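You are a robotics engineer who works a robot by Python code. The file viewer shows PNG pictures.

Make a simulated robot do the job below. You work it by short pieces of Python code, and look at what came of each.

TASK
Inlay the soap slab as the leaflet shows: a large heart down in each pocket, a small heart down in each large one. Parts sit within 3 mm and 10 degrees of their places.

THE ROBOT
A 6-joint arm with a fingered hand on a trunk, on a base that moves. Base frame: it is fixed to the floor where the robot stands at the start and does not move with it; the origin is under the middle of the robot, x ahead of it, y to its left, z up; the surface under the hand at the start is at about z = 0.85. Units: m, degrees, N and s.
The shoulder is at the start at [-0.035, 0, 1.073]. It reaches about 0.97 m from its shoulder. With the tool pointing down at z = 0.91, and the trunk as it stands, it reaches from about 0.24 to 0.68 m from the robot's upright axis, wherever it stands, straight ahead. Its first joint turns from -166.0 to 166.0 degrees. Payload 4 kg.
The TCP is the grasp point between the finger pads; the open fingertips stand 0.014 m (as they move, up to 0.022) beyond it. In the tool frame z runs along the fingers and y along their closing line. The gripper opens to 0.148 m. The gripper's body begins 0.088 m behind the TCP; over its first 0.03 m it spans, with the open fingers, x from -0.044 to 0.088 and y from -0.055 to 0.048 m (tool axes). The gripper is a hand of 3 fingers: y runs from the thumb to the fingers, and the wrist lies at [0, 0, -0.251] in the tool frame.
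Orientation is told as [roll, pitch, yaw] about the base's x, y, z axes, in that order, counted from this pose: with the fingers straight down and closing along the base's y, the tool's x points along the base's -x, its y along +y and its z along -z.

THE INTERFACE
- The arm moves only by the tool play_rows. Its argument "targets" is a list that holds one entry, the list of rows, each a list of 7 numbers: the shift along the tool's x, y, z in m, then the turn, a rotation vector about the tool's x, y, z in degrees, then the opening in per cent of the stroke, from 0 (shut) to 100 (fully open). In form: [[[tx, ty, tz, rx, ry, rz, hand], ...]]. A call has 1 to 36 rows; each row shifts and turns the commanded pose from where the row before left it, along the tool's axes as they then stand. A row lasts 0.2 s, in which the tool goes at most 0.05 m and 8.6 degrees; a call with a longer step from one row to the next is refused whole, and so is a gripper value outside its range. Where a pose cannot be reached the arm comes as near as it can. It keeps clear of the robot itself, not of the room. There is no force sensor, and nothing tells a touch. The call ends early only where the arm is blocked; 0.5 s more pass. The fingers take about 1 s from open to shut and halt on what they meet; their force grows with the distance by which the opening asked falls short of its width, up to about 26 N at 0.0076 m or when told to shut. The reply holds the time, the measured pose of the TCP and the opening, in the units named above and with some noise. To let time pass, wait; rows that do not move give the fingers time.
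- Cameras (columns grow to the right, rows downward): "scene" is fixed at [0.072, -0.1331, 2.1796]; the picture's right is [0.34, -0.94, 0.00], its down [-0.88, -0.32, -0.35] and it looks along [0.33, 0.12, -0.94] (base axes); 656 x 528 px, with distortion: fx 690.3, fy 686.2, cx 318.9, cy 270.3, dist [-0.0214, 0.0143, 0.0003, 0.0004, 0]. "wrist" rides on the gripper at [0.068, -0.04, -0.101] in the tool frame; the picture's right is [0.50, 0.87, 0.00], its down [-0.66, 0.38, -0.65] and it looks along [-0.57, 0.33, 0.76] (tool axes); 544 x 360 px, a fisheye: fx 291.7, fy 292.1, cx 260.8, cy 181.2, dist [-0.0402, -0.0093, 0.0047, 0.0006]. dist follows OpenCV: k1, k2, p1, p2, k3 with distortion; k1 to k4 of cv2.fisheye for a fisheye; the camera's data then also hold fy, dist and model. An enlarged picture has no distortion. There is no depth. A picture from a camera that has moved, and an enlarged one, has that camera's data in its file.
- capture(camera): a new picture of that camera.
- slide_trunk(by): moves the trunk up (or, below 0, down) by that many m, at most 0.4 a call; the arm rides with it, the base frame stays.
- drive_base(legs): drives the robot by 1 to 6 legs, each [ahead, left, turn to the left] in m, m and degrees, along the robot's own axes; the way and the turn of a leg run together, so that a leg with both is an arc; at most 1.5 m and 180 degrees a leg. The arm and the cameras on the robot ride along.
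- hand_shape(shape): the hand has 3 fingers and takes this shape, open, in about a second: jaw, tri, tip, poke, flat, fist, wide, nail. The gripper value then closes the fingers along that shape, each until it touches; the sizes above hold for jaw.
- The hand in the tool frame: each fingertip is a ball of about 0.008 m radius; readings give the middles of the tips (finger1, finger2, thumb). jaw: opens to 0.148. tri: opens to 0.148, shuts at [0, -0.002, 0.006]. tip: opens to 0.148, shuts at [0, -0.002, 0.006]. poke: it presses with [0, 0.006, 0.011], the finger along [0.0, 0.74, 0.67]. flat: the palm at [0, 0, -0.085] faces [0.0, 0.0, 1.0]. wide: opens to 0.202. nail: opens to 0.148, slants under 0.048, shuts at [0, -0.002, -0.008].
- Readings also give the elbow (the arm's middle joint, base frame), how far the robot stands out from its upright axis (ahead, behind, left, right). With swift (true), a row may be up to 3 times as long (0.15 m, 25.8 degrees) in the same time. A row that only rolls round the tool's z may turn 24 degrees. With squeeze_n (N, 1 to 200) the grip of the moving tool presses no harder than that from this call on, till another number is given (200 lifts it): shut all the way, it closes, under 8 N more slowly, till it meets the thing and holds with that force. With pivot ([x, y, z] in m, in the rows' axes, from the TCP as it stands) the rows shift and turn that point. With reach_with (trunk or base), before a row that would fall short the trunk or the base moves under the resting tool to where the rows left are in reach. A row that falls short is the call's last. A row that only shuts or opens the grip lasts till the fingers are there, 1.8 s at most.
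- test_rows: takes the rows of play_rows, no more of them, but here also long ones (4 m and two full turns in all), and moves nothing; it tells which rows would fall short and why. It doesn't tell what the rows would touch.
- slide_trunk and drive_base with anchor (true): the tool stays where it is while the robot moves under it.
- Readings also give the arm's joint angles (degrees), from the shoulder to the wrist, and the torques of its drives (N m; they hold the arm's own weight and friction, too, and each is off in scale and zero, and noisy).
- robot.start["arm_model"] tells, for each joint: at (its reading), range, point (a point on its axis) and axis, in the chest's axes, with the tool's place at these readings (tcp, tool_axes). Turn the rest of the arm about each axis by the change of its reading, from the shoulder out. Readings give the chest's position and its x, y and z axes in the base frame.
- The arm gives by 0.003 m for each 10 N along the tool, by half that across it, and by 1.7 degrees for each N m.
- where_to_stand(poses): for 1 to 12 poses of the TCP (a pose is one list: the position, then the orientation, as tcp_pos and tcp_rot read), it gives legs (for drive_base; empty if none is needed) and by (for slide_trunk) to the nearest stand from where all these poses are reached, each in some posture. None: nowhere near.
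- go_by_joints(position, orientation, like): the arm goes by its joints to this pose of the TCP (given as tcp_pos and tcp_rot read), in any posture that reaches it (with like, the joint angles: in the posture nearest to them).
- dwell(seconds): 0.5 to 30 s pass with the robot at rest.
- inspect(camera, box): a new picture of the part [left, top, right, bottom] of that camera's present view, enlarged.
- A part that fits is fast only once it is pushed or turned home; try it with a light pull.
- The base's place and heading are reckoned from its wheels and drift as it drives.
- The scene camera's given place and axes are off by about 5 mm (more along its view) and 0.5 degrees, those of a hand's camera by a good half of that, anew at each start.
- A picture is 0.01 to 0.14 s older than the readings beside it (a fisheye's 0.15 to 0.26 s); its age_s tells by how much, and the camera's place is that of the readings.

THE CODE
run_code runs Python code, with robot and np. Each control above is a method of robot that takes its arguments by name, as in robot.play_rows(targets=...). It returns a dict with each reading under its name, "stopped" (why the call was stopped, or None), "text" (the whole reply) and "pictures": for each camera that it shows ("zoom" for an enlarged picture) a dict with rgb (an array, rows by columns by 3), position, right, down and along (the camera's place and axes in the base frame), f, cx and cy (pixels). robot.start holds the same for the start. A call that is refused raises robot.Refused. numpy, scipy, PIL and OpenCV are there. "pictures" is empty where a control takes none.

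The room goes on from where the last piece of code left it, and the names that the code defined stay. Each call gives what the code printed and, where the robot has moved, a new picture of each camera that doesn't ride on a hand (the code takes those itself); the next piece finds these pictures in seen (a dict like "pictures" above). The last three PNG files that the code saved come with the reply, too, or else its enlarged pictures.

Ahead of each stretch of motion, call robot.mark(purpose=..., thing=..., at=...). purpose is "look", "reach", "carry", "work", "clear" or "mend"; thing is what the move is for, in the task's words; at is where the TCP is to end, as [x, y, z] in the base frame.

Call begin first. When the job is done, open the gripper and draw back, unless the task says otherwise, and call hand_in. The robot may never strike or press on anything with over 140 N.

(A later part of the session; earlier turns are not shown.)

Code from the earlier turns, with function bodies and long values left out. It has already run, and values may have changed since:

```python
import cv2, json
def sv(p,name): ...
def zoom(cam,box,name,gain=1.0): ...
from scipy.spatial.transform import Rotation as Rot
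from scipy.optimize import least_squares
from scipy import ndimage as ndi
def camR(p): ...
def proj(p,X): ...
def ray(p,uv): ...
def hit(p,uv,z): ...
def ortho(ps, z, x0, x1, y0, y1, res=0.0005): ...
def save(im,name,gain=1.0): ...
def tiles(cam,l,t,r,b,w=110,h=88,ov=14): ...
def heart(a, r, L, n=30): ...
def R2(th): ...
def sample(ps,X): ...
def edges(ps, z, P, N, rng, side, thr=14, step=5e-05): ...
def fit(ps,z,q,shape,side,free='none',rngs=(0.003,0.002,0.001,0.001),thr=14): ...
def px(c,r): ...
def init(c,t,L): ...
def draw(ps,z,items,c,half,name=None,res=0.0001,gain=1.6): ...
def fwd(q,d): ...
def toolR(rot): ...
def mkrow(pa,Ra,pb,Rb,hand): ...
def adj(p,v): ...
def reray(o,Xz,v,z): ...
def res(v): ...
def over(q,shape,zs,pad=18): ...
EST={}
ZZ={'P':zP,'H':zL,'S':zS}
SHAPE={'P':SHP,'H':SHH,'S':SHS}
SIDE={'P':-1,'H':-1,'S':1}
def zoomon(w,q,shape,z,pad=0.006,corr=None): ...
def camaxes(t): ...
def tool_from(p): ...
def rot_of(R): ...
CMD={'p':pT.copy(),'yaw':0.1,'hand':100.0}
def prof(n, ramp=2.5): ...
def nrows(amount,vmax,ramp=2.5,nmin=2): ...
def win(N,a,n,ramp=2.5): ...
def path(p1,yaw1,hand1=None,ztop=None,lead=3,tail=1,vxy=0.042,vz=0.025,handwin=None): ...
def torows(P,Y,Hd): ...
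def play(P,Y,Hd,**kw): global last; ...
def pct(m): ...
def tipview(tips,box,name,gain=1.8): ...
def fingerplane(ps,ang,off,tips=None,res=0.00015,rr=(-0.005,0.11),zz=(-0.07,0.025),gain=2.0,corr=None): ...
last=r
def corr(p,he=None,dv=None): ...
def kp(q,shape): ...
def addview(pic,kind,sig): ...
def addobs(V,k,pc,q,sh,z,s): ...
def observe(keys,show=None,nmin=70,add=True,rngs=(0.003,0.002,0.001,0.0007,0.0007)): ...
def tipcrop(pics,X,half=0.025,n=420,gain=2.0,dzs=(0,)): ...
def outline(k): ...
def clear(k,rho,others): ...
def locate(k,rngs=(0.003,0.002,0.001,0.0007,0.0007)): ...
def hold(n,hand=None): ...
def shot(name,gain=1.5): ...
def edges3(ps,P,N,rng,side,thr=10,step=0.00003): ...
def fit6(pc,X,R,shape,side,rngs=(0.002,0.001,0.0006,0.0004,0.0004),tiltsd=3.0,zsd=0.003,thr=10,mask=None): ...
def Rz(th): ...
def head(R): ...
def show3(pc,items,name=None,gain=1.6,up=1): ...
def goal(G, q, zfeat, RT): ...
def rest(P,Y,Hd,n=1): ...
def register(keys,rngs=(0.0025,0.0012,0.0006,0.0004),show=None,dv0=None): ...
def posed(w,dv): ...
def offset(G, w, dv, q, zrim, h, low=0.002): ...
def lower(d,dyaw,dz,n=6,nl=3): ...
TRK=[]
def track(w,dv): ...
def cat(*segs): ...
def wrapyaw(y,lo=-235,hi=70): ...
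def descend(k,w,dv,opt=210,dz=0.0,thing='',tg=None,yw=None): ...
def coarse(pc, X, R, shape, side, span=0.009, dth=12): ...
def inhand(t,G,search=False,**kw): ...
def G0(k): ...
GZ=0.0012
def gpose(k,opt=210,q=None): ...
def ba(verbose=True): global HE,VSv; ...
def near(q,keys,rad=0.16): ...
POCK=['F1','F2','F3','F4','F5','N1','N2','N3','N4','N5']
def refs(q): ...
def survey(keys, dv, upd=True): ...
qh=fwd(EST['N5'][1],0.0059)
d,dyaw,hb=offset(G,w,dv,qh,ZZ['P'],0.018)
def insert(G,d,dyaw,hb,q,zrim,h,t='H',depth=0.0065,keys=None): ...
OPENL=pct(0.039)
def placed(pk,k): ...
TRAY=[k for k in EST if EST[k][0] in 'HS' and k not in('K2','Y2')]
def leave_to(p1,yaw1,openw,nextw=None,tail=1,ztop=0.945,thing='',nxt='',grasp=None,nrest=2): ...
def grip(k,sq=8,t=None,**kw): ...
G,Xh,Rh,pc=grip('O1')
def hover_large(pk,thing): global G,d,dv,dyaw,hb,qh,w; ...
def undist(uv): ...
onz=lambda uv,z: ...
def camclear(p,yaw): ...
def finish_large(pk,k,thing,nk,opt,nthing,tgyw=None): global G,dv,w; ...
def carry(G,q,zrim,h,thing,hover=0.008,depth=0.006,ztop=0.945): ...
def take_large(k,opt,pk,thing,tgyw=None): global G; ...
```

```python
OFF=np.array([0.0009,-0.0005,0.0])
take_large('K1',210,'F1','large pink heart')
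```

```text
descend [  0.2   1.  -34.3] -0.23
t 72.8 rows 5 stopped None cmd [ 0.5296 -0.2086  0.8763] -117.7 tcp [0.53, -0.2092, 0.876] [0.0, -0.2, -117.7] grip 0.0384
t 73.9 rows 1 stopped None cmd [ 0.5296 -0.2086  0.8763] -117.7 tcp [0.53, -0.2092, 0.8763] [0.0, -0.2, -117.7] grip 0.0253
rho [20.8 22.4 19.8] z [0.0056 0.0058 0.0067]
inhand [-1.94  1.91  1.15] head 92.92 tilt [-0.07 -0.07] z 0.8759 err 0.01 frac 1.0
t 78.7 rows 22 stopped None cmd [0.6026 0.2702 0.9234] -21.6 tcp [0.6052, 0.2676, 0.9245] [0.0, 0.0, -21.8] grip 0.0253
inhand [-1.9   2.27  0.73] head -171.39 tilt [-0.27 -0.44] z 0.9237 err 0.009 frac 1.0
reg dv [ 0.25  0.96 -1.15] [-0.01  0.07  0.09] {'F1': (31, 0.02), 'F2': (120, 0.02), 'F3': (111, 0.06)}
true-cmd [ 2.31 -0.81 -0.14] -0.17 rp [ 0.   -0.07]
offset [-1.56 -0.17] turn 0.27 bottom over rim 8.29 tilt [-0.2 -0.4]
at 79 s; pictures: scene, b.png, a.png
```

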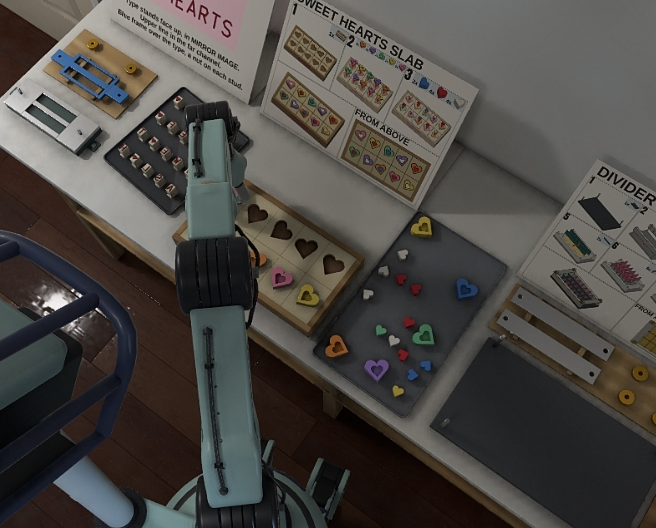

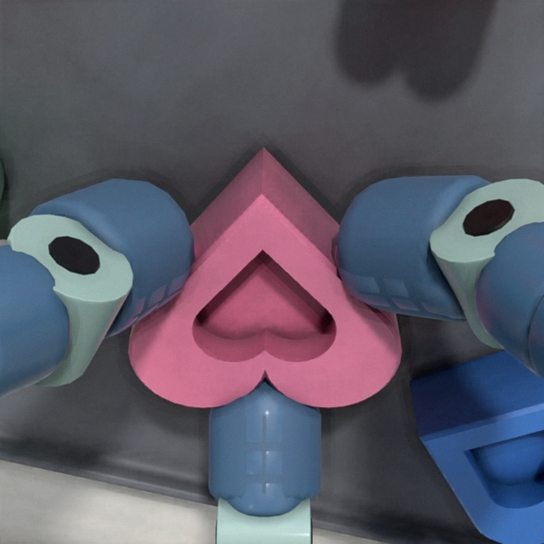

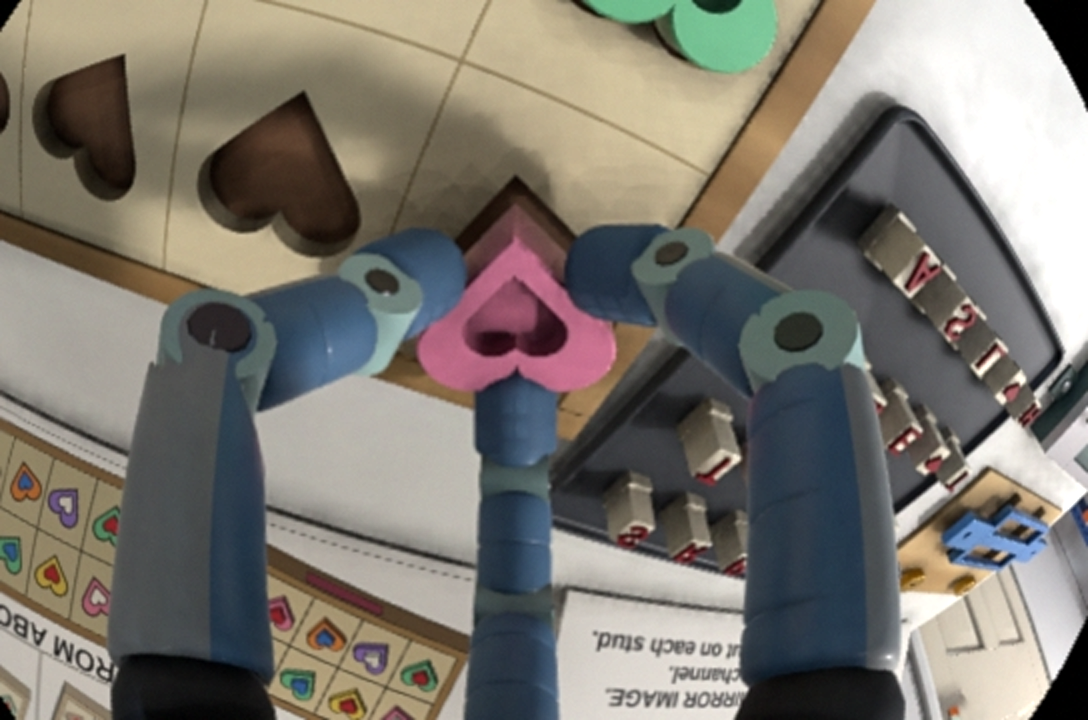

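```python
EM=np.array([0.0007,-0.0003])
def ease():
    global d
    e=TRK[-1][2]; d=d.copy(); d[:2]+=0.5*(e[:2]-EM); print('shift',np.round(d*1e3,2))
ease()
finish_large('F1','K1','large pink heart','Y1',210,'large yellow heart')
```

```text
shift [-0.75 -0.42  0.  ]
t 80.0 rows 5 stopped None cmd [0.6019 0.2698 0.9092] -21.4 tcp [0.6033, 0.268, 0.9092] [0.1, -0.1, -21.2] grip 0.0252
inhand [-1.94  2.34  0.71] head -170.65 tilt [-0.24 -0.57] z 0.9098 err 0.009 frac 1.0
reg dv [-0.16  0.35 -0.34] [ 0.1   0.09 -0.07] {'F1': (24, 0.04), 'F2': (98, 0.02), 'F3': (120, 0.02)}
true-cmd [ 1.64 -0.82  1.  ] 0.03 rp [ 0.06 -0.06]
offset [-0.19  0.15] turn -0.31 bottom over rim -4.77 tilt [-0.1 -0.7]
slip 0.08 tilt change 0.19 OK
Y1 [ 0.68624778 -0.12324765  0.87558935] 34.62241630261349
t 81.0 rows 1 stopped None cmd [0.6019 0.2698 0.9092] -21.4 tcp [0.6032, 0.268, 0.9094] [0.2, -0.2, -21.2] grip 0.0376
[[0.0229, 0.0139, 0.006], [-0.0248, 0.0137, 0.0061], [-0.0002, -0.0271, 0.0063]]
t 84.7 rows 18 stopped None cmd [ 0.6853 -0.1227  0.9106] 34.6 tcp [0.6864, -0.124, 0.9116] [-0.1, 0.2, 34.7] grip 0.0376
reg dv [ 1.94  0.43 -0.78] [-0.09  0.07  0.06] {'Y1': (117, 0.01)}
true-cmd [ 2.49 -1.4   0.29] 0.15 rp [-0.03  0.4 ]
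at 85 s; pictures: scene, a.png, b.png
```

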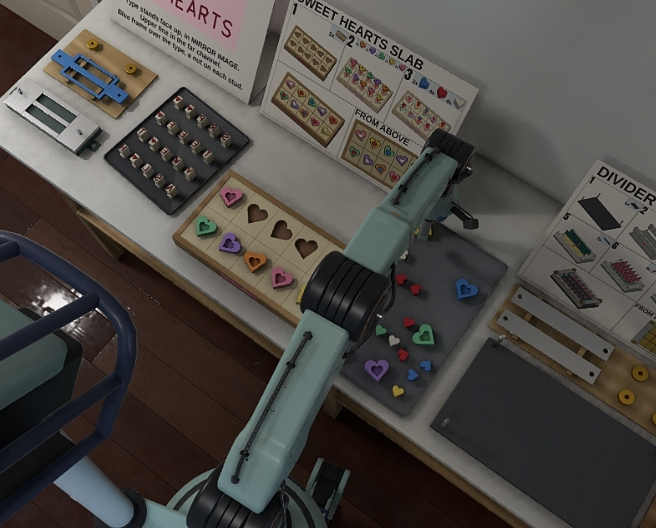

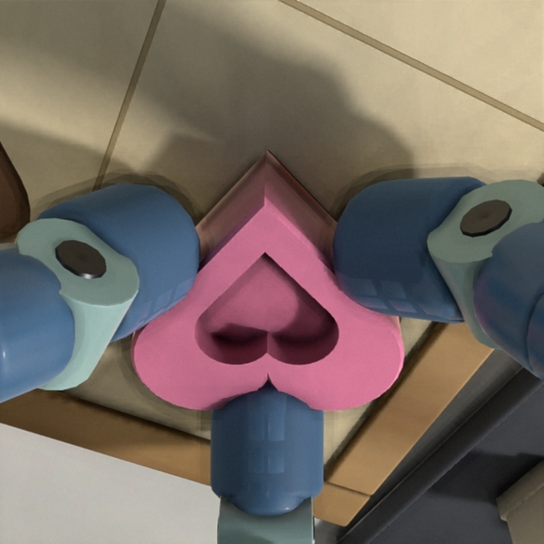

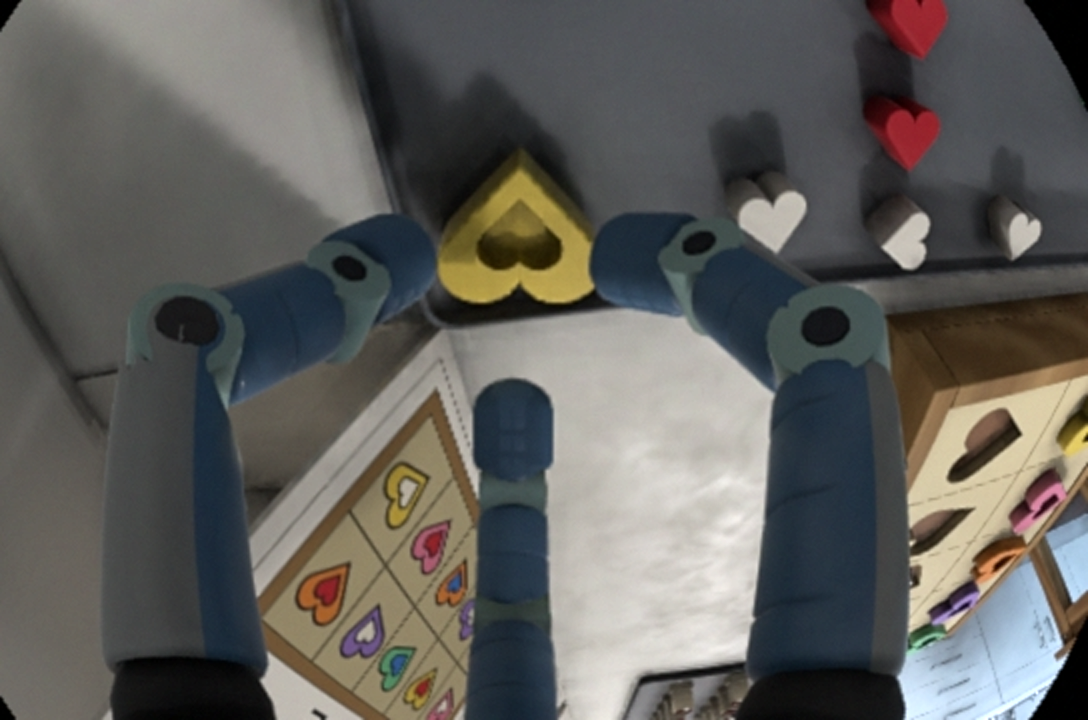

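```python
tg,yw=gpose('Y1',210)
take_large('Y1',210,'F2','large yellow heart',tgyw=(tg+[0,0,0.0005],yw))
def dense(shape):
    P,N=heart(*shape,n=200); return np.vstack([P,[[shape[2],0]]])
def grasps(k,others,rb=0.0075,open_=0.004):
    t,q=EST[k]
    if t=='H': O=dense((0.011,0.01177,0.03015))-[0.0059,0]
    else: O=dense((0.00528,0.00565,0.01447))
    from matplotlib.path import Path
    return O
def outl(k):
    t,q=EST[k]
    O=dense((0.011,0.01177,0.03015))-[0.0059,0] if t=='H' else dense((0.00528,0.00565,0.01447))
    return O@R2(q[2]).T+q[:2]
def sdist(O,x):
    D=O-x; n=np.hypot(D[:,0],D[:,1]); i=n.argmin(); return n[i],D[i]/n[i]
def grasps(k,others,rb=0.0075,open_=0.0045,phis=np.arange(-60,60,5)):
    t,q=EST[k]; O=outl(k); out=[]
    for phi in phis:
        A=q[2]+np.radians(180+phi+np.array([0,120,240])); E=np.stack([np.cos(A),np.sin(A)],1)
        def touch(c,e):
            r=0.05
            for _ in range(60):
                dd,n=sdist(O,c+r*e)
                if dd-rb<2e-5: break
                r-=(dd-rb)
            return r,n
        f=lambda c:np.diff([touch(c*1e-3,e)[0] for e in E])*1e3
        s=least_squares(f,fwd(q,0.002 if t=='H' else 0.0035)[:2]*1e3,diff_step=2e-4); c=s.x*1e-3
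        T=[touch(c,e) for e in E]; rho=T[0][0]; ang=[np.degrees(np.arctan2(-e[0]*n[1]+e[1]*n[0],-e@n)) for (r,n),e in zip(T,E)]
        cl=[min((sdist(outl(j),c+(rho+open_)*e)[0],j) for j in others if j!=k) for e in E]
        out.append((phi,c,rho,ang,cl))
        print(k,phi,'c',np.round(R2(q[2]).T@(c-q[:2])*1e3,1),'rho',round(rho*1e3,1),'ang',np.round(ang),'clear',[(round(float(a)*1e3,1),b) for a,b in cl],'res',round(float(np.abs(s.fun).max()),2))
    return out
GG=grasps('G2',[j for j in TRAY if j!='Y1'])
```

```text
descend [ -1.6   0.9 -34.8] -0.15
t 86.0 rows 5 stopped None cmd [ 0.6838 -0.1218  0.8758] 34.5 tcp [0.6852, -0.1238, 0.8763] [-0.1, 0.2, 34.7] grip 0.0376
t 87.2 rows 1 stopped None cmd [ 0.6838 -0.1218  0.8758] 34.5 tcp [0.6846, -0.1226, 0.8745] [-0.1, 0.2, 34.7] grip 0.0273
rho [21.7 22.  19.7] z [0.005  0.0069 0.006 ]
inhand [-1.28  2.45  0.36] head -116.6 tilt [0.37 0.3 ] z 0.8761 err 0.009 frac 1.0
t 91.1 rows 19 stopped None cmd [0.5848 0.2079 0.9226] -44.8 tcp [0.5856, 0.2073, 0.9217] [-0.1, 0.2, -44.7] grip 0.0273
inhand [-1.87  2.24  0.37] head 163.28 tilt [-0.08 -0.43] z 0.9228 err 0.013 frac 0.97
reg dv [-4.3   1.93  2.51] [ 0.54 -2.67  1.81] {'F2': (15, 0.17), 'F3': (2, 0.23), 'F4': (25, 0.01)}
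true-cmd [-1.6   0.71  3.11] 1.86 rp [ 2.12 -1.36]
offset [ 1.48 -0.99] turn -1.13 bottom over rim 11.25 tilt [-2.7 -1. ]
   iF1 off seat [ 2.51 -1.86] -1.1 dz 19.24 tilt [10. -6.] f 0.39 18 X
G2 -60 c [0. 0.] rho 31.7 ang [ 1. -1.  0.] clear [(25.7, 'sR3'), (13.9, 'sW4'), (30.0, 'sB1')] res 0.0
G2 -55 c [-0.2 -0.1] rho 31.6 ang [ 5.  2. 16.] clear [(22.5, 'sR3'), (15.5, 'sW4'), (33.1, 'sB1')] res 0.0
G2 -50 c [-0.7 -0.3] rho 31.0 ang [10.  3. 32.] clear [(18.9, 'sR3'), (14.5, 'sR4'), (36.0, 'sB1')] res 0.0
G2 -45 c [-1.4 -0.9] rho 30.1 ang [16.  6. 33.] clear [(14.9, 'sR3'), (13.3, 'sR4'), (38.6, 'sB1')] res 0.0
G2 -40 c [-1.6 -1.4] rho 29.3 ang [21.  7. 28.] clear [(11.2, 'sR3'), (12.3, 'sR4'), (41.0, 'sB1')] res 0.0
G2 -35 c [-1.6 -1.9] rho 28.4 ang [24. 10. 23.] clear [(7.9, 'sR3'), (11.6, 'sR4'), (43.3, 'sB1')] res 0.0
G2 -30 c [-1.3 -2.2] rho 27.5 ang [29. 14. 18.] clear [(5.1, 'sR3'), (11.4, 'sR4'), (45.5, 'sB1')] res 0.0
G2 -25 c [-0.9 -2.3] rho 26.6 ang [31. 18. 14.] clear [(3.2, 'sR3'), (12.5, 'sR4'), (47.7, 'sB1')] res 0.0
G2 -20 c [-0.5 -2.1] rho 25.8 ang [34. 21.  8.] clear [(2.2, 'sR3'), (14.6, 'sR4'), (50.0, 'sB1')] res 0.0
G2 -15 c [-0.  -1.7] rho 24.9 ang [33. 25.  3.] clear [(2.4, 'sR3'), (17.4, 'sR4'), (52.3, 'sB1')] res 0.0
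G2 -10 c [ 0.4 -1.1] rho 24.2 ang [34. 22. -2.] clear [(3.2, 'sR3'), (20.4, 'sR4'), (51.6, 'sR3')] res 0.0
G2 -5 c [ 0.8 -0.6] rho 23.6 ang [35. 16. -6.] clear [(4.6, 'sR3'), (22.6, 'sB1'), (50.3, 'sR3')] res 0.0
G2 0 c [1.4 0. ] rho 23.1 ang [ 34.  11. -11.] clear [(6.3, 'sR3'), (22.1, 'sB1'), (49.1, 'sR3')] res 0.0
G2 5 c [0.8 0.6] rho 23.6 ang [-35.   6. -16.] clear [(6.3, 'sR3'), (21.7, 'sB1'), (47.5, 'sR3')] res 0.0
G2 10 c [0.4 1.1] rho 24.2 ang [-34.   2. -22.] clear [(6.6, 'sR3'), (21.4, 'sB1'), (46.0, 'sR3')] res 0.0
G2 15 c [-0.   1.7] rho 24.9 ang [-33.  -3. -25.] clear [(7.1, 'sR3'), (21.0, 'sB1'), (44.6, 'sR3')] res 0.0
G2 20 c [-0.5  2.1] rho 25.8 ang [-34.  -8. -21.] clear [(7.8, 'sR3'), (20.7, 'sB1'), (43.1, 'sR3')] res 0.0
G2 25 c [-0.9  2.3] rho 26.6 ang [-31. -14. -18.] clear [(8.8, 'sR3'), (20.5, 'sB1'), (41.4, 'sR3')] res 0.0
G2 30 c [-1.3  2.2] rho 27.5 ang [-29. -18. -14.] clear [(10.3, 'sR3'), (20.6, 'sB1'), (39.4, 'sR3')] res 0.0
G2 35 c [-1.6  1.9] rho 28.4 ang [-24. -23. -10.] clear [(12.5, 'sR3'), (21.0, 'sB1'), (37.3, 'sR3')] res 0.0
G2 40 c [-1.6  1.4] rho 29.3 ang [-21. -28.  -7.] clear [(15.4, 'sR3'), (21.8, 'sB1'), (35.1, 'sR3')] res 0.0
G2 45 c [-1.4  0.9] rho 30.1 ang [-16. -33.  -6.] clear [(15.0, 'sW4'), (22.9, 'sB1'), (32.9, 'sR3')] res 0.0
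G2 50 c [-0.7  0.3] rho 31.0 ang [-10. -32.  -3.] clear [(13.3, 'sW4'), (24.5, 'sB1'), (30.8, 'sR3')] res 0.0
G2 55 c [-0.2  0.1] rho 31.6 ang [ -5. -16.  -2.] clear [(13.0, 'sW4'), (27.0, 'sB1'), (28.4, 'sR3')] res 0.0
at 91 s; pictures: scene, b.png, a.png
```

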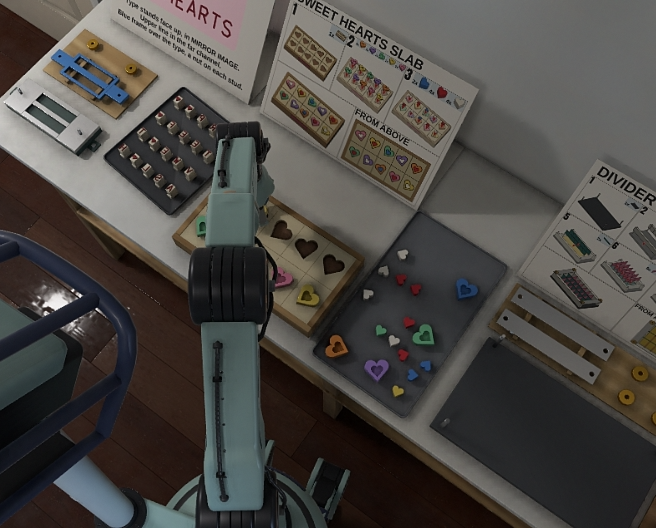

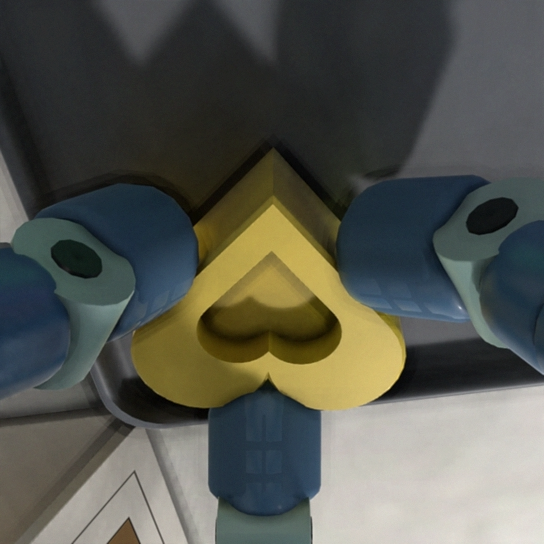

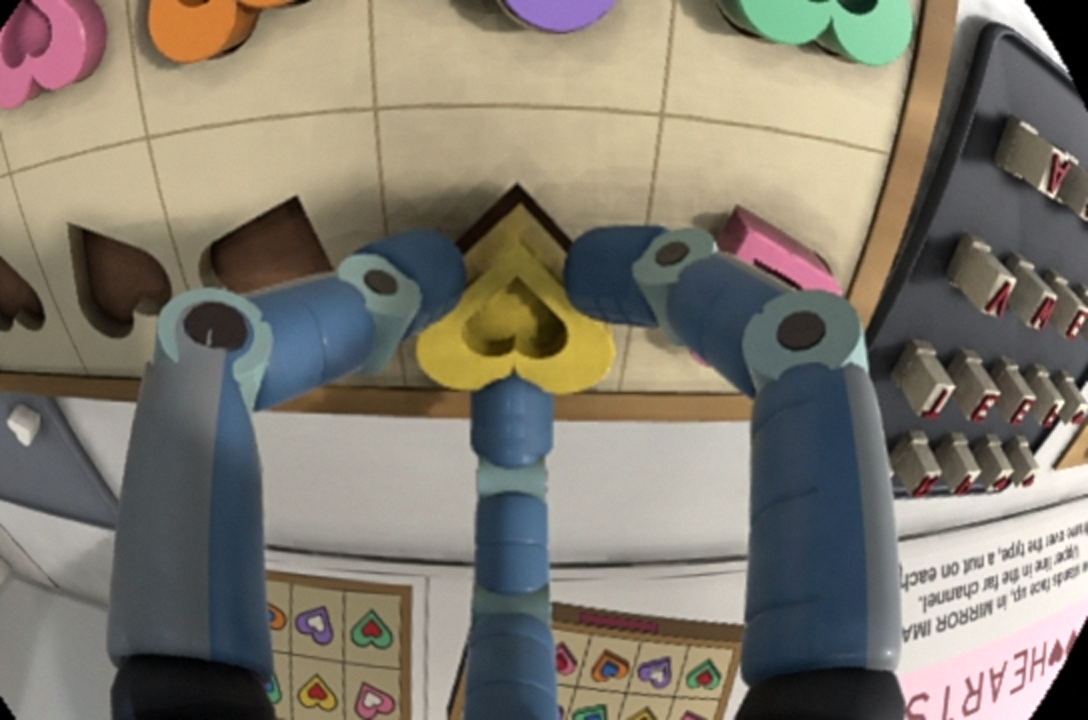

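```python
TRK.pop()
def gres(v):
    r=[]
    for k in POCK:
        i=int(k[1])-3; j=0.5 if k[0]=='F' else -0.5
        r+=list(fwd(EST[k][1],v[4])[:2]-(v[:2]+R2(v[2])@np.array([j*v[5],-i*v[3]])))
    return np.array(r)*1e3
s=least_squares(gres,[0.53,0.15,-0.28,0.067,0.01,0.067],x_scale=1e-3); GR=s.x; print(GR,np.degrees(GR[2]),np.abs(s.fun).max())
def linepts():
    P=[];N=[]
    for u in np.arange(-2.42,2.43,0.06):
        if abs((u+0.5)-round(u+0.5))>0.07: P.append([0,u*GR[3]]); N.append([1,0])
    for i in(-1.5,-0.5,0.5,1.5):
        for u in np.arange(-0.9,0.91,0.06):
            if abs(u)>0.07: P.append([u*GR[5],i*GR[3]]); N.append([0,1])
    R=R2(GR[2]); P=np.array(P)@R.T+GR[:2]; N=np.array(N,float)@R.T
    return np.c_[P,np.full(len(P),ZZ['P'])],np.c_[N,np.zeros(len(P))]
def ridges(pcs,P,N,rng,step=0.00005):
    s=np.arange(-rng-0.0012,rng+0.0012,step); C,ok=sample(pcs,P[:,None,:]+N[:,None,:]*s[None,:,None]); g=ndi.gaussian_filter1d(C.mean(2),4,axis=1); E=[];I=[]; m=22
    for i in range(len(P)):
        if not ok[i].all(): continue
        c=np.minimum(g[i,:-2*m],g[i,2*m:])-g[i,m:-m]; j=c.argmax()+m
        a,b=C[i,j-m],C[i,j+m]
        if c.max()<0.05*g[i,j-m] or c.max()>0.5*g[i,j-m] or abs(g[i,j-m]-g[i,j+m])>0.08*g[i,j-m]: continue
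        if not(a[0]>a[2]*1.12 and 0.85<a[1]/a[0]<1.02 and b[0]>b[2]*1.12): continue
        wv=np.clip((g[i,j-m]+g[i,j+m])/2-g[i,j-m:j+m+1]-0.3*c.max(),0,None); E.append(P[i]+N[i]*(wv@s[j-m:j+m+1])/wv.sum()); I.append(i)
    return np.array(E),np.array(I,int)
def register(keys,rngs=(0.003,0.002,0.0012,0.0006,0.0004),show=None,lines=None,off=(0.0012,-0.0005,0.0)):
    w=robot.capture(camera='wrist')['pictures']['wrist']; pT,RT=tool_from(w)
    dv0=np.r_[CMD['p']+off-pT,Rot.from_matrix(toolR([0,0.1,CMD['yaw']+0.1])@RT.T).as_rotvec()]
    if lines is None: lines=CMD['p'][1]>0.0
    Z={}
    for k in keys:
        t,q=EST[k]; p=zoomon(w,q,SHAPE[t],ZZ[t],corr=lambda x:corr(x,dv=dv0))
        if p is not None: Z[k]=p
    LT=[]
    if lines:
        LP,LN_=linepts(); m=np.linalg.norm(LP[:,:2]-CMD['p'][:2],axis=1)<0.115; LP=LP[m]; LN_=LN_[m]
        LT=[robot.inspect(camera='wrist',box=b)['pictures']['zoom'] for b in([90,0,270,180],[250,0,430,180],[110,150,270,310],[250,150,410,310])]
    for p in list(Z.values())+LT: p['imf']=cv2.GaussianBlur(np.asarray(p['rgb']).astype(np.float32),(0,0),0.7)
    dv=dv0.copy(); sig=np.array([0.0015]*3+[np.radians(0.2)]*3)
    for it,rng in enumerate(rngs):
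        Ds=[];Ps=[];Ns=[];ks=[]
        for k,p in Z.items():
            t,q=EST[k]; pc=corr(p,dv=dv); P,N=heart(*SHAPE[t],n=40); R=R2(q[2])
            P3=np.c_[P@R.T+q[:2],np.full(len(P),ZZ[t])]; N3=np.c_[N@R.T,np.zeros(len(P))]
            E,I=edges3([pc],P3,N3,min(rng,0.002) if t!='P' else rng,SIDE[t],thr=14)
            if len(I)==0: continue
            Ds.append((E-pc['position'])@camR(pc).T); Ps.append(P3[I]); Ns.append(N3[I]); ks+=[k]*len(I)
        if lines:
            pcs=[corr(p,dv=dv) for p in LT]; E,I=ridges(pcs,LP,LN_,rng)
            if len(I): Ds.append((E-pcs[0]['position'])@camR(pcs[0]).T); Ps.append(LP[I]); Ns.append(LN_[I]); ks+=['lines']*len(I)
        D=np.vstack(Ds);P=np.vstack(Ps);N=np.vstack(Ns); fs=max(0.05,rng*120); pw=1.0 if rng>0.001 else 0.15
        def res(v):
            pc=corr(w,dv=v*1e-3); o=pc['position']; d=D@camR(pc); H=o+d*((P[:,2]-o[2])/d[:,2])[:,None]
            r=((H-P)*N).sum(1)*1e3
            return np.r_[np.sign(r)*fs*np.sqrt(np.log1p((r/fs)**2)), pw*(v*1e-3-dv0)/sig]
        s=least_squares(res,dv*1e3); dv=s.x*1e-3
    pc=corr(w,dv=dv); o=pc['position']; dd=D@camR(pc); f=((o+dd*((P[:,2]-o[2])/dd[:,2])[:,None]-P)*N).sum(1)*1e3; ks=np.array(ks)
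    global NGOOD; NGOOD=int((np.abs(f)<0.15).sum())
    print('reg dv',np.round(dv[:3]*1e3,2),np.round(np.degrees(dv[3:]),2),{str(k):(int((np.abs(f[ks==k])<0.15).sum()),round(float(np.median(np.abs(f[ks==k]))),2)) for k in dict.fromkeys(ks)})
    return dv,w,Z
dv,w,Z=register(['F2','F3','F4','iN4'],lines=False); track(w,dv); offset(G,w,dv,qh,ZZ['P'],0.018); TRK.pop()
dv,w,Z=register(['F2'],lines=True); track(w,dv); offset(G,w,dv,qh,ZZ['P'],0.018); TRK.pop()
dv,w,Z=register(['F2','F3','F4','iN4']); track(w,dv); d,dyaw,hb=offset(G,w,dv,qh,ZZ['P'],0.018)
```

```text
[ 0.52803393  0.15896524 -0.27959257  0.06402005  0.00823053  0.08404009] -16.01947401092365 0.07695526751796966
reg dv [-1.61  1.53 -1.59] [ 0.09 -0.01 -0.05] {'F2': (33, 0.01), 'F3': (54, 0.02), 'F4': (112, 0.03)}
true-cmd [ 1.08  0.32 -0.98] 0.02 rp [-0.05  0.25]
offset [-0.48 -0.42] turn 0.71 bottom over rim 7.0 tilt [-0.1 -0.5]
reg dv [-1.7   1.57 -1.51] [ 0.11 -0.18 -0.02] {'F2': (31, 0.03), 'lines': (74, 0.02)}
true-cmd [ 0.99  0.35 -0.9 ] 0.05 rp [0.09 0.14]
offset [-0.44 -0.46] turn 0.68 bottom over rim 7.09 tilt [-0.3 -0.5]
reg dv [-1.66  1.58 -1.5 ] [ 0.11 -0.01 -0.04] {'F2': (32, 0.03), 'F3': (54, 0.02), 'F4': (112, 0.03), 'lines': (72, 0.02)}
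true-cmd [ 1.04  0.36 -0.89] 0.03 rp [-0.03  0.27]
offset [-0.44 -0.47] turn 0.69 bottom over rim 7.09 tilt [-0.1 -0.5]
at 91 s; pictures: 468_zoom.png, 469_zoom.png, 470_zoom.png
```

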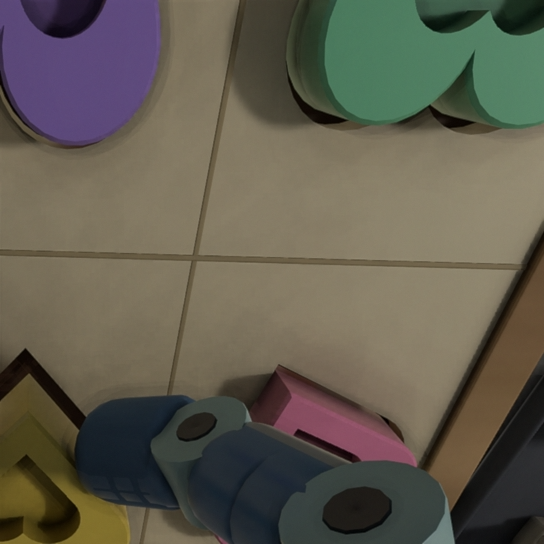

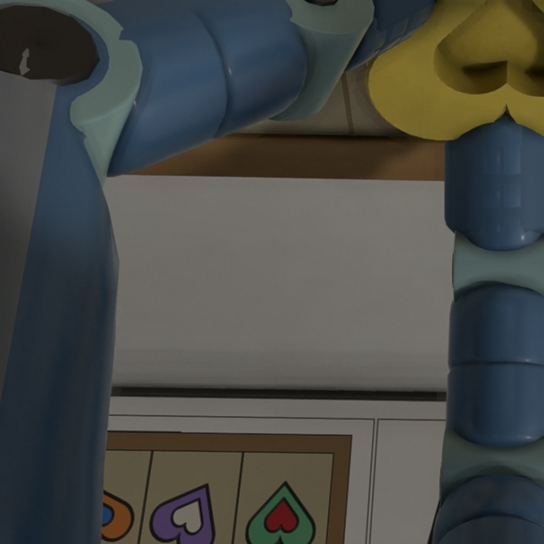

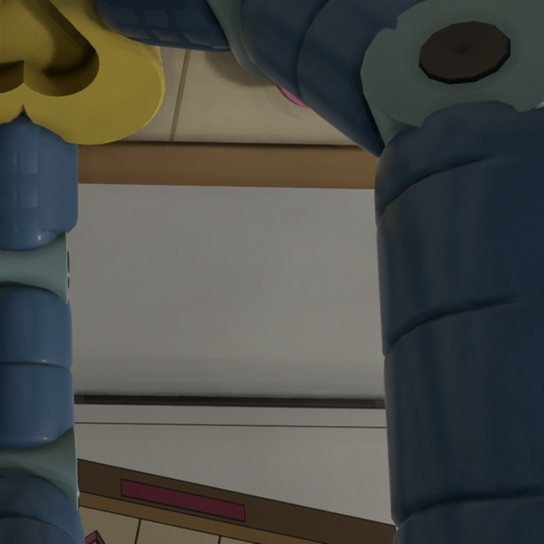

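```python
g=grasps('G2',[j for j in TRAY if j!='Y1'],phis=[38],open_=0.004)[0]
TG2=(np.r_[g[1],ZZ['H']+GZ],wrapyaw(np.degrees(EST['G2'][1][2])-330+38)); print(TG2)
def finish_large(pk,k,thing,nk,opt,nthing,tgyw=None,nextw=None):
    global G,dv,w
    ok,G=insert(G,d,dyaw,hb,qh,ZZ['P'],0.018,depth=0.0052+min(G[0][2],0.002))
    zoom('wrist',[170,60,350,240],'a.png',1.6)
    if not ok: return False
    placed(pk,k); TRAY.remove(k)
    if nk is None: return True
    tg,yw=gpose(nk,opt) if tgyw is None else tgyw; print(nk,tg,yw)
    leave_to(tg+[0,0,0.035]-OFF,yw,max(OPENL,pct(last['grip_width']+0.009)),nextw=OPENL if nextw is None else nextw,thing=thing,nxt=nthing,grasp=tg)
    dv,w,Z=register([j for j in near(EST[nk][1],TRAY,0.12) if EST[j][0]=='H']); track(w,dv)
    shot('b.png'); return True
ease()
finish_large('F2','Y1','large yellow heart','G2',210,'large green heart',tgyw=TG2,nextw=pct(0.050))
print(last['fingertips'])
```

```text
G2 38 c [-1.7  1.6] rho 28.9 ang [-22. -26.  -9.] clear [(14.3, 'sR3'), (21.8, 'sB1'), (35.7, 'sR3')] res 0.0
(array([ 0.4668166 , -0.1920361 ,  0.87558935]), np.float64(-44.30633413929837))
shift [-0.26 -0.15  0.  ]
t 92.6 rows 5 stopped None cmd [0.5845 0.2077 0.9099] -44.1 tcp [0.5848, 0.2073, 0.9108] [-0.1, 0.2, -44.2] grip 0.0273
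inhand [-1.88  2.23  0.36] head 163.66 tilt [-0.01 -0.47] z 0.9099 err 0.011 frac 0.99
reg dv [-0.06 -0.14 -0.44] [ 0.07 -0.11  0.11] {'F2': (27, 0.06), 'F3': (44, 0.02), 'F4': (120, 0.03), 'lines': (70, 0.02)}
true-cmd [ 1.12  0.43 -0.08] -0.12 rp [0.01 0.25]
offset [-0.27 -0.38] turn 0.17 bottom over rim -4.74 tilt [-0.1 -0.5]
slip 0.02 tilt change 0.01 OK
G2 [ 0.4668166  -0.1920361   0.87558935] -44.30633413929837
t 93.7 rows 1 stopped None cmd [0.5845 0.2077 0.9099] -44.1 tcp [0.5847, 0.2073, 0.911] [-0.1, 0.2, -44.2] grip 0.0387
[[0.0235, 0.0128, 0.0058], [-0.0241, 0.0117, 0.0058], [0.0009, -0.027, 0.0055]]
t 97.4 rows 18 stopped None cmd [ 0.4659 -0.1915  0.9106] -44.3 tcp [0.4665, -0.1924, 0.9119] [0.0, 0.1, -44.4] grip 0.0481
reg dv [ 1.15 -1.45 -1.38] [ 0.08 -0.03  0.07] {'G2': (120, 0.01)}
true-cmd [ 2.54 -0.81  0.36] 0.07 rp [0.03 0.07]
[[0.0281, 0.0149, 0.0055], [-0.0294, 0.0163, 0.0061], [-0.0002, -0.0323, 0.0065]]
at 97 s; pictures: scene, a.png, b.png
```

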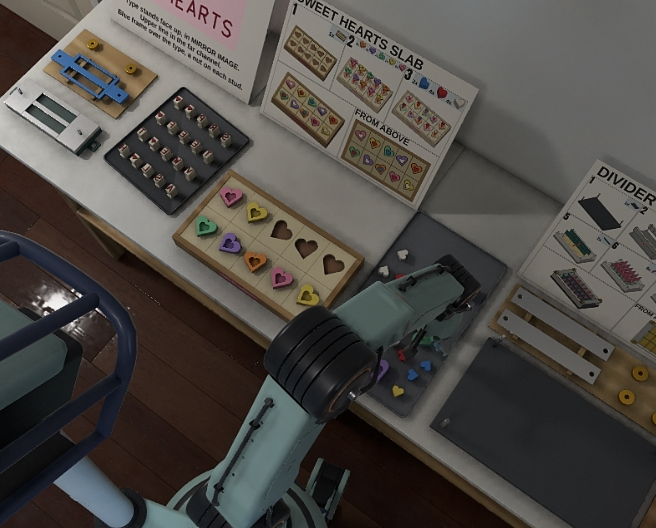

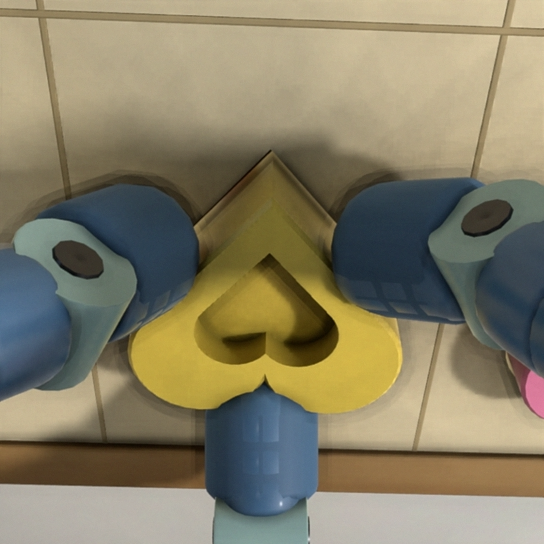

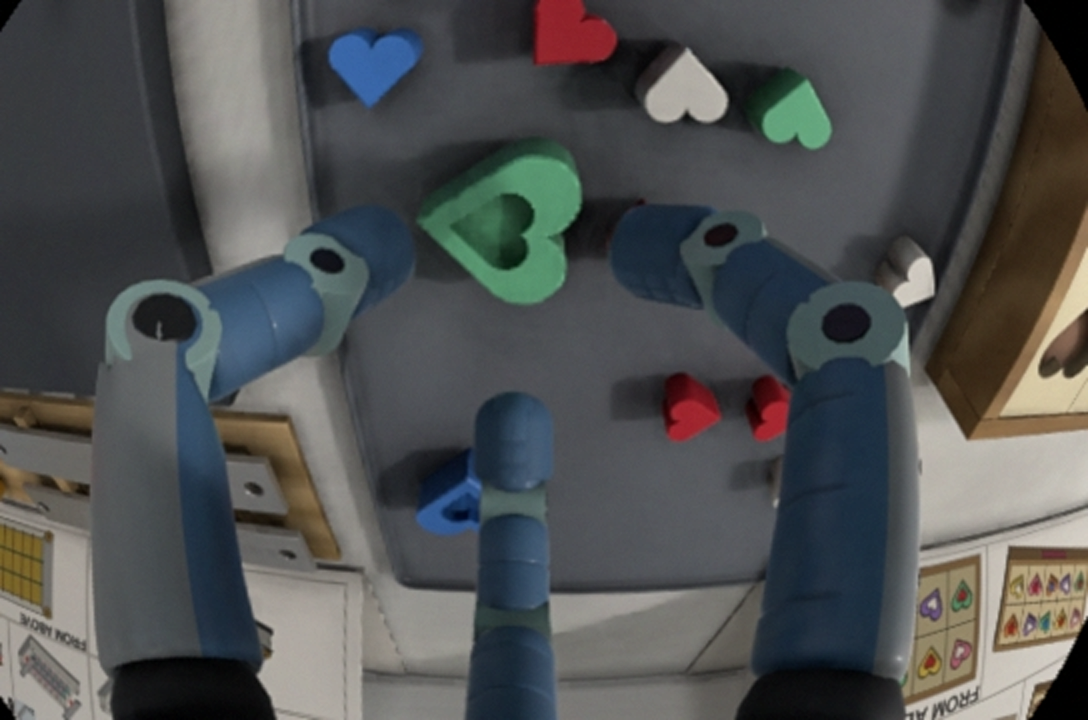

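```python
descend('G2',w,dv,thing='large green heart',tg=TG2[0]+[0.0004,0,0],yw=TG2[1])
G,Xh,Rh,pc=grip('G2'); zoom('wrist',[160,50,360,250],'b.png',1.8)
```

```text
descend [ -1.2   0.3 -35.4] -0.07
t 98.7 rows 5 stopped None cmd [ 0.4647 -0.1912  0.8752] -44.4 tcp [0.4655, -0.1926, 0.8764] [0.0, 0.1, -44.3] grip 0.0481
t 99.6 rows 1 stopped None cmd [ 0.4647 -0.1912  0.8752] -44.4 tcp [0.4654, -0.1925, 0.8766] [0.0, 0.1, -44.4] grip 0.0371
rho [22.3 22.3 23.3] z [0.0043 0.0037 0.0049]
inhand [ 1.1  -1.25  1.24] head -107.16 tilt [0.19 0.1 ] z 0.8761 err 0.009 frac 0.97
at 100 s; pictures: scene, b.png
```

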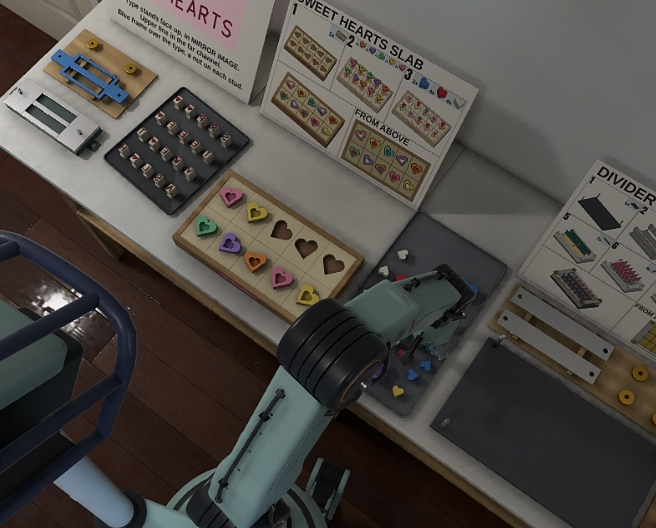

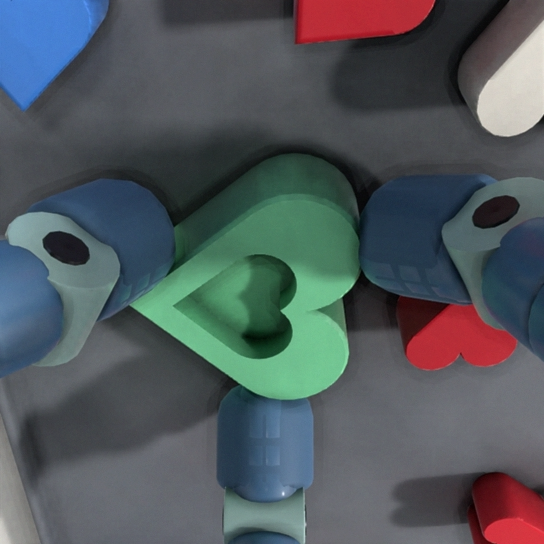

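```python
last=robot.dwell(seconds=0.5); print(last['fingertips'],last['grip_width'])
zoom('wrist',[160,50,360,250],'b.png',1.8)
def inhand_wide(t,G,span=0.006,dth=40):
    w=robot.capture(camera='wrist')['pictures']['wrist']; pT,RT=tool_from(w); X=pT+RT@G[0]; R=RT@G[1]
    pc=corr(zoomon(w,np.r_[X[:2],head(R)],SHAPE[t],X[2],corr=corr,pad=0.012))
    X,R=coarse(pc,X,R,SHAPE[t],SIDE[t],span=span,dth=dth)
    return inhand(t,(RT.T@(X-pT),RT.T@R),rngs=(0.0012,0.0008,0.0006,0.0004))
G,Xh,Rh,pc=inhand_wide('H',G)
```

```text
[[0.019, 0.0109, 0.0043], [-0.0185, 0.0098, 0.0041], [-0.0003, -0.0221, 0.0048]] 0.0344
inhand [3.06 0.03 0.72] head -79.34 tilt [-0.26  0.4 ] z 0.8765 err 0.008 frac 1.0
at 100 s; pictures: scene, b.png
```

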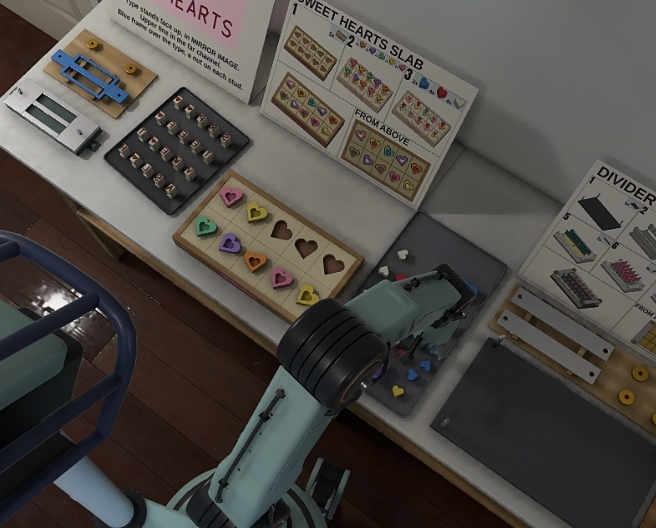

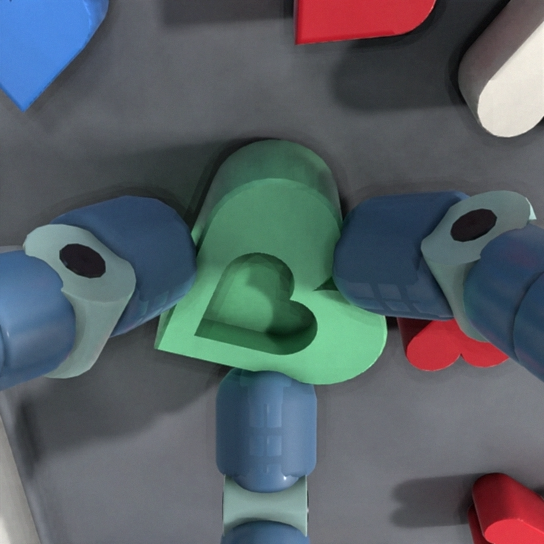

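```python
qh=fwd(EST['F3'][1],0.0059)
tgt,dy=goal(G,qh,ZZ['P']+0.018+0.008,toolR([0,0,CMD['yaw']])); print(tgt,CMD['yaw']+dy)
robot.mark(purpose='carry',thing='large green heart',at=[float(tgt[0]),float(tgt[1]),float(tgt[2]-0.014)])
play(*path(CMD['p']+[0,0,0.022],CMD['yaw'],vxy=0.012)); print(last['fingertips'])
G1_,Xh,Rh,pc=inhand('H',G,search=True,rngs=(0.0012,0.0008,0.0006,0.0004))
if np.linalg.norm(G1_[0]-G[0])<0.0025 and np.degrees(np.hypot(*Rh[:2,2]))<4:
    G=G1_
    _p=path
    def path(*a,**k):
        if 'lead' in k: k['lead']=1
        return _p(*a,**k)
    try: hover_large('F3','large green heart')
    finally: path=_p
else: zoom('wrist',[160,50,360,250],'b.png',1.8)
```

```text
[0.567126   0.14618441 0.92295295] -185.94615130797283
t 100.9 rows 2 stopped None cmd [ 0.4647 -0.1912  0.8972] -44.4 tcp [0.4672, -0.1925, 0.8984] [0.0, 0.0, -44.4] grip 0.0344
[[0.0191, 0.0114, 0.0051], [-0.0185, 0.0098, 0.0041], [0.0002, -0.0229, 0.005]]
inhand [ 3.02 -0.1   0.7 ] head -79.78 tilt [-0.19  0.18] z 0.8967 err 0.008 frac 1.0
t 106.0 rows 25 stopped None cmd [0.5663 0.1465 0.9229] -185.7 tcp [0.5684, 0.1455, 0.9228] [0.1, 0.1, 174.4] grip 0.0339
inhand [ 2.91 -0.01  0.95] head 139.16 tilt [ 0.05 -0.19] z 0.9217 err 0.009 frac 1.0
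reg dv [ 0.75  1.53 -0.19] [0.39 0.06 0.1 ] {'F3': (43, 0.03), 'F4': (71, 0.07), 'F5': (37, 0.02), 'iN3': (120, 0.01), 'iN4': (40, 0.05), 'lines': (67, 0.08)}
true-cmd [ 3.11  0.89 -0.44] 0.21 rp [-0.23  0.02]
offset [-2.06 -1.49] turn -0.3 bottom over rim 7.31 tilt [ 0.1 -0.6]
   iN2 off seat [-1.92 -0.06] -2.2 dz 51.59 tilt [25.3 40.4] f 0.19 4 X
   iF2 off seat [-0.08 -0.33] 0.8 dz 0.16 tilt [0.1 0. ] f 0.99 90
at 106 s; pictures: scene, a.png
```

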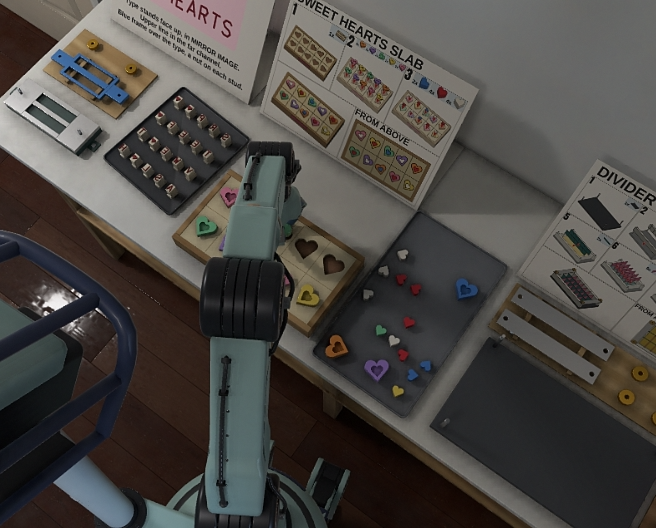

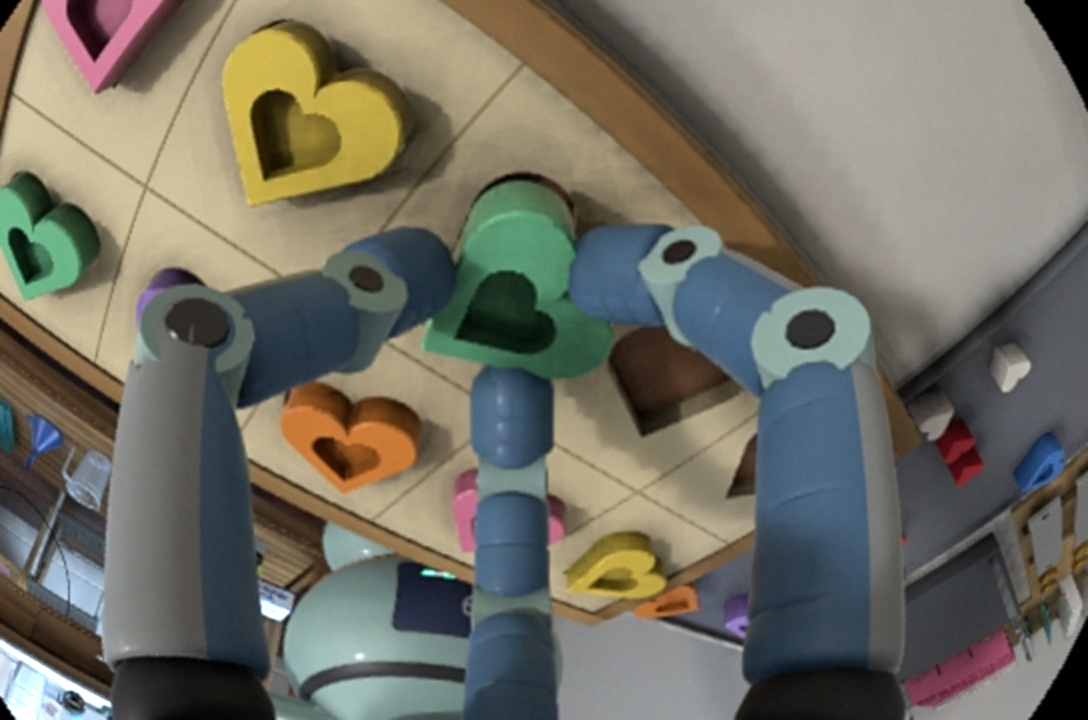

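```python
def ease():
    global d
    e=np.array(last['tcp_pos'])[:2]-CMD['p'][:2]; d=d.copy(); d[:2]+=np.array([0.55,0.2])*(e-[0.001,-0.0012]); print('shift',np.round(d*1e3,2))
ease()
finish_large('F3','G2','large green heart','P2',330,'large purple heart')
```

```text
shift [-1.43 -1.45  0.  ]
t 107.1 rows 5 stopped None cmd [0.5648 0.1451 0.9095] -186.0 tcp [0.5657, 0.1447, 0.9097] [0.3, 0.0, 174.0] grip 0.0339
inhand [ 2.91 -0.01  0.94] head 138.73 tilt [ 0.06 -0.1 ] z 0.9095 err 0.008 frac 1.0
reg dv [-0.06  1.52  1.33] [-0.03 -0.05  0.04] {'F3': (44, 0.04), 'F4': (94, 0.06), 'F5': (25, 0.02), 'iF2': (118, 0.02), 'iN3': (120, 0.01), 'iN4': (28, 0.05), 'lines': (55, 0.1)}
true-cmd [2.17 1.32 2.3 ] 0.01 rp [0.25 0.17]
offset [ 0.28 -0.3 ] turn 0.19 bottom over rim -3.4 tilt [ 0.  -0.1]
slip 0.01 tilt change 0.01 OK
P2 [ 0.36981415 -0.12711372  0.87558935] -128.45788181092814
t 108.4 rows 1 stopped None cmd [0.5648 0.1451 0.9095] -186.0 tcp [0.5656, 0.1447, 0.9101] [0.3, 0.1, 174.0] grip 0.042
[[0.025, 0.0134, 0.0061], [-0.0251, 0.0139, 0.005], [-0.0002, -0.0299, 0.0061]]
t 111.8 rows 16 stopped None cmd [ 0.3689 -0.1266  0.9106] -128.5 tcp [0.3704, -0.1275, 0.9101] [0.0, 0.1, -128.4] grip 0.0402
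reg dv [-1.49  1.23 -0.92] [ 0.04 -0.08  0.16] {'P2': (119, 0.01)}
true-cmd [ 0.99 -0.07 -0.78] 0.08 rp [-0.    0.12]
at 112 s; pictures: scene, a.png, b.png
```

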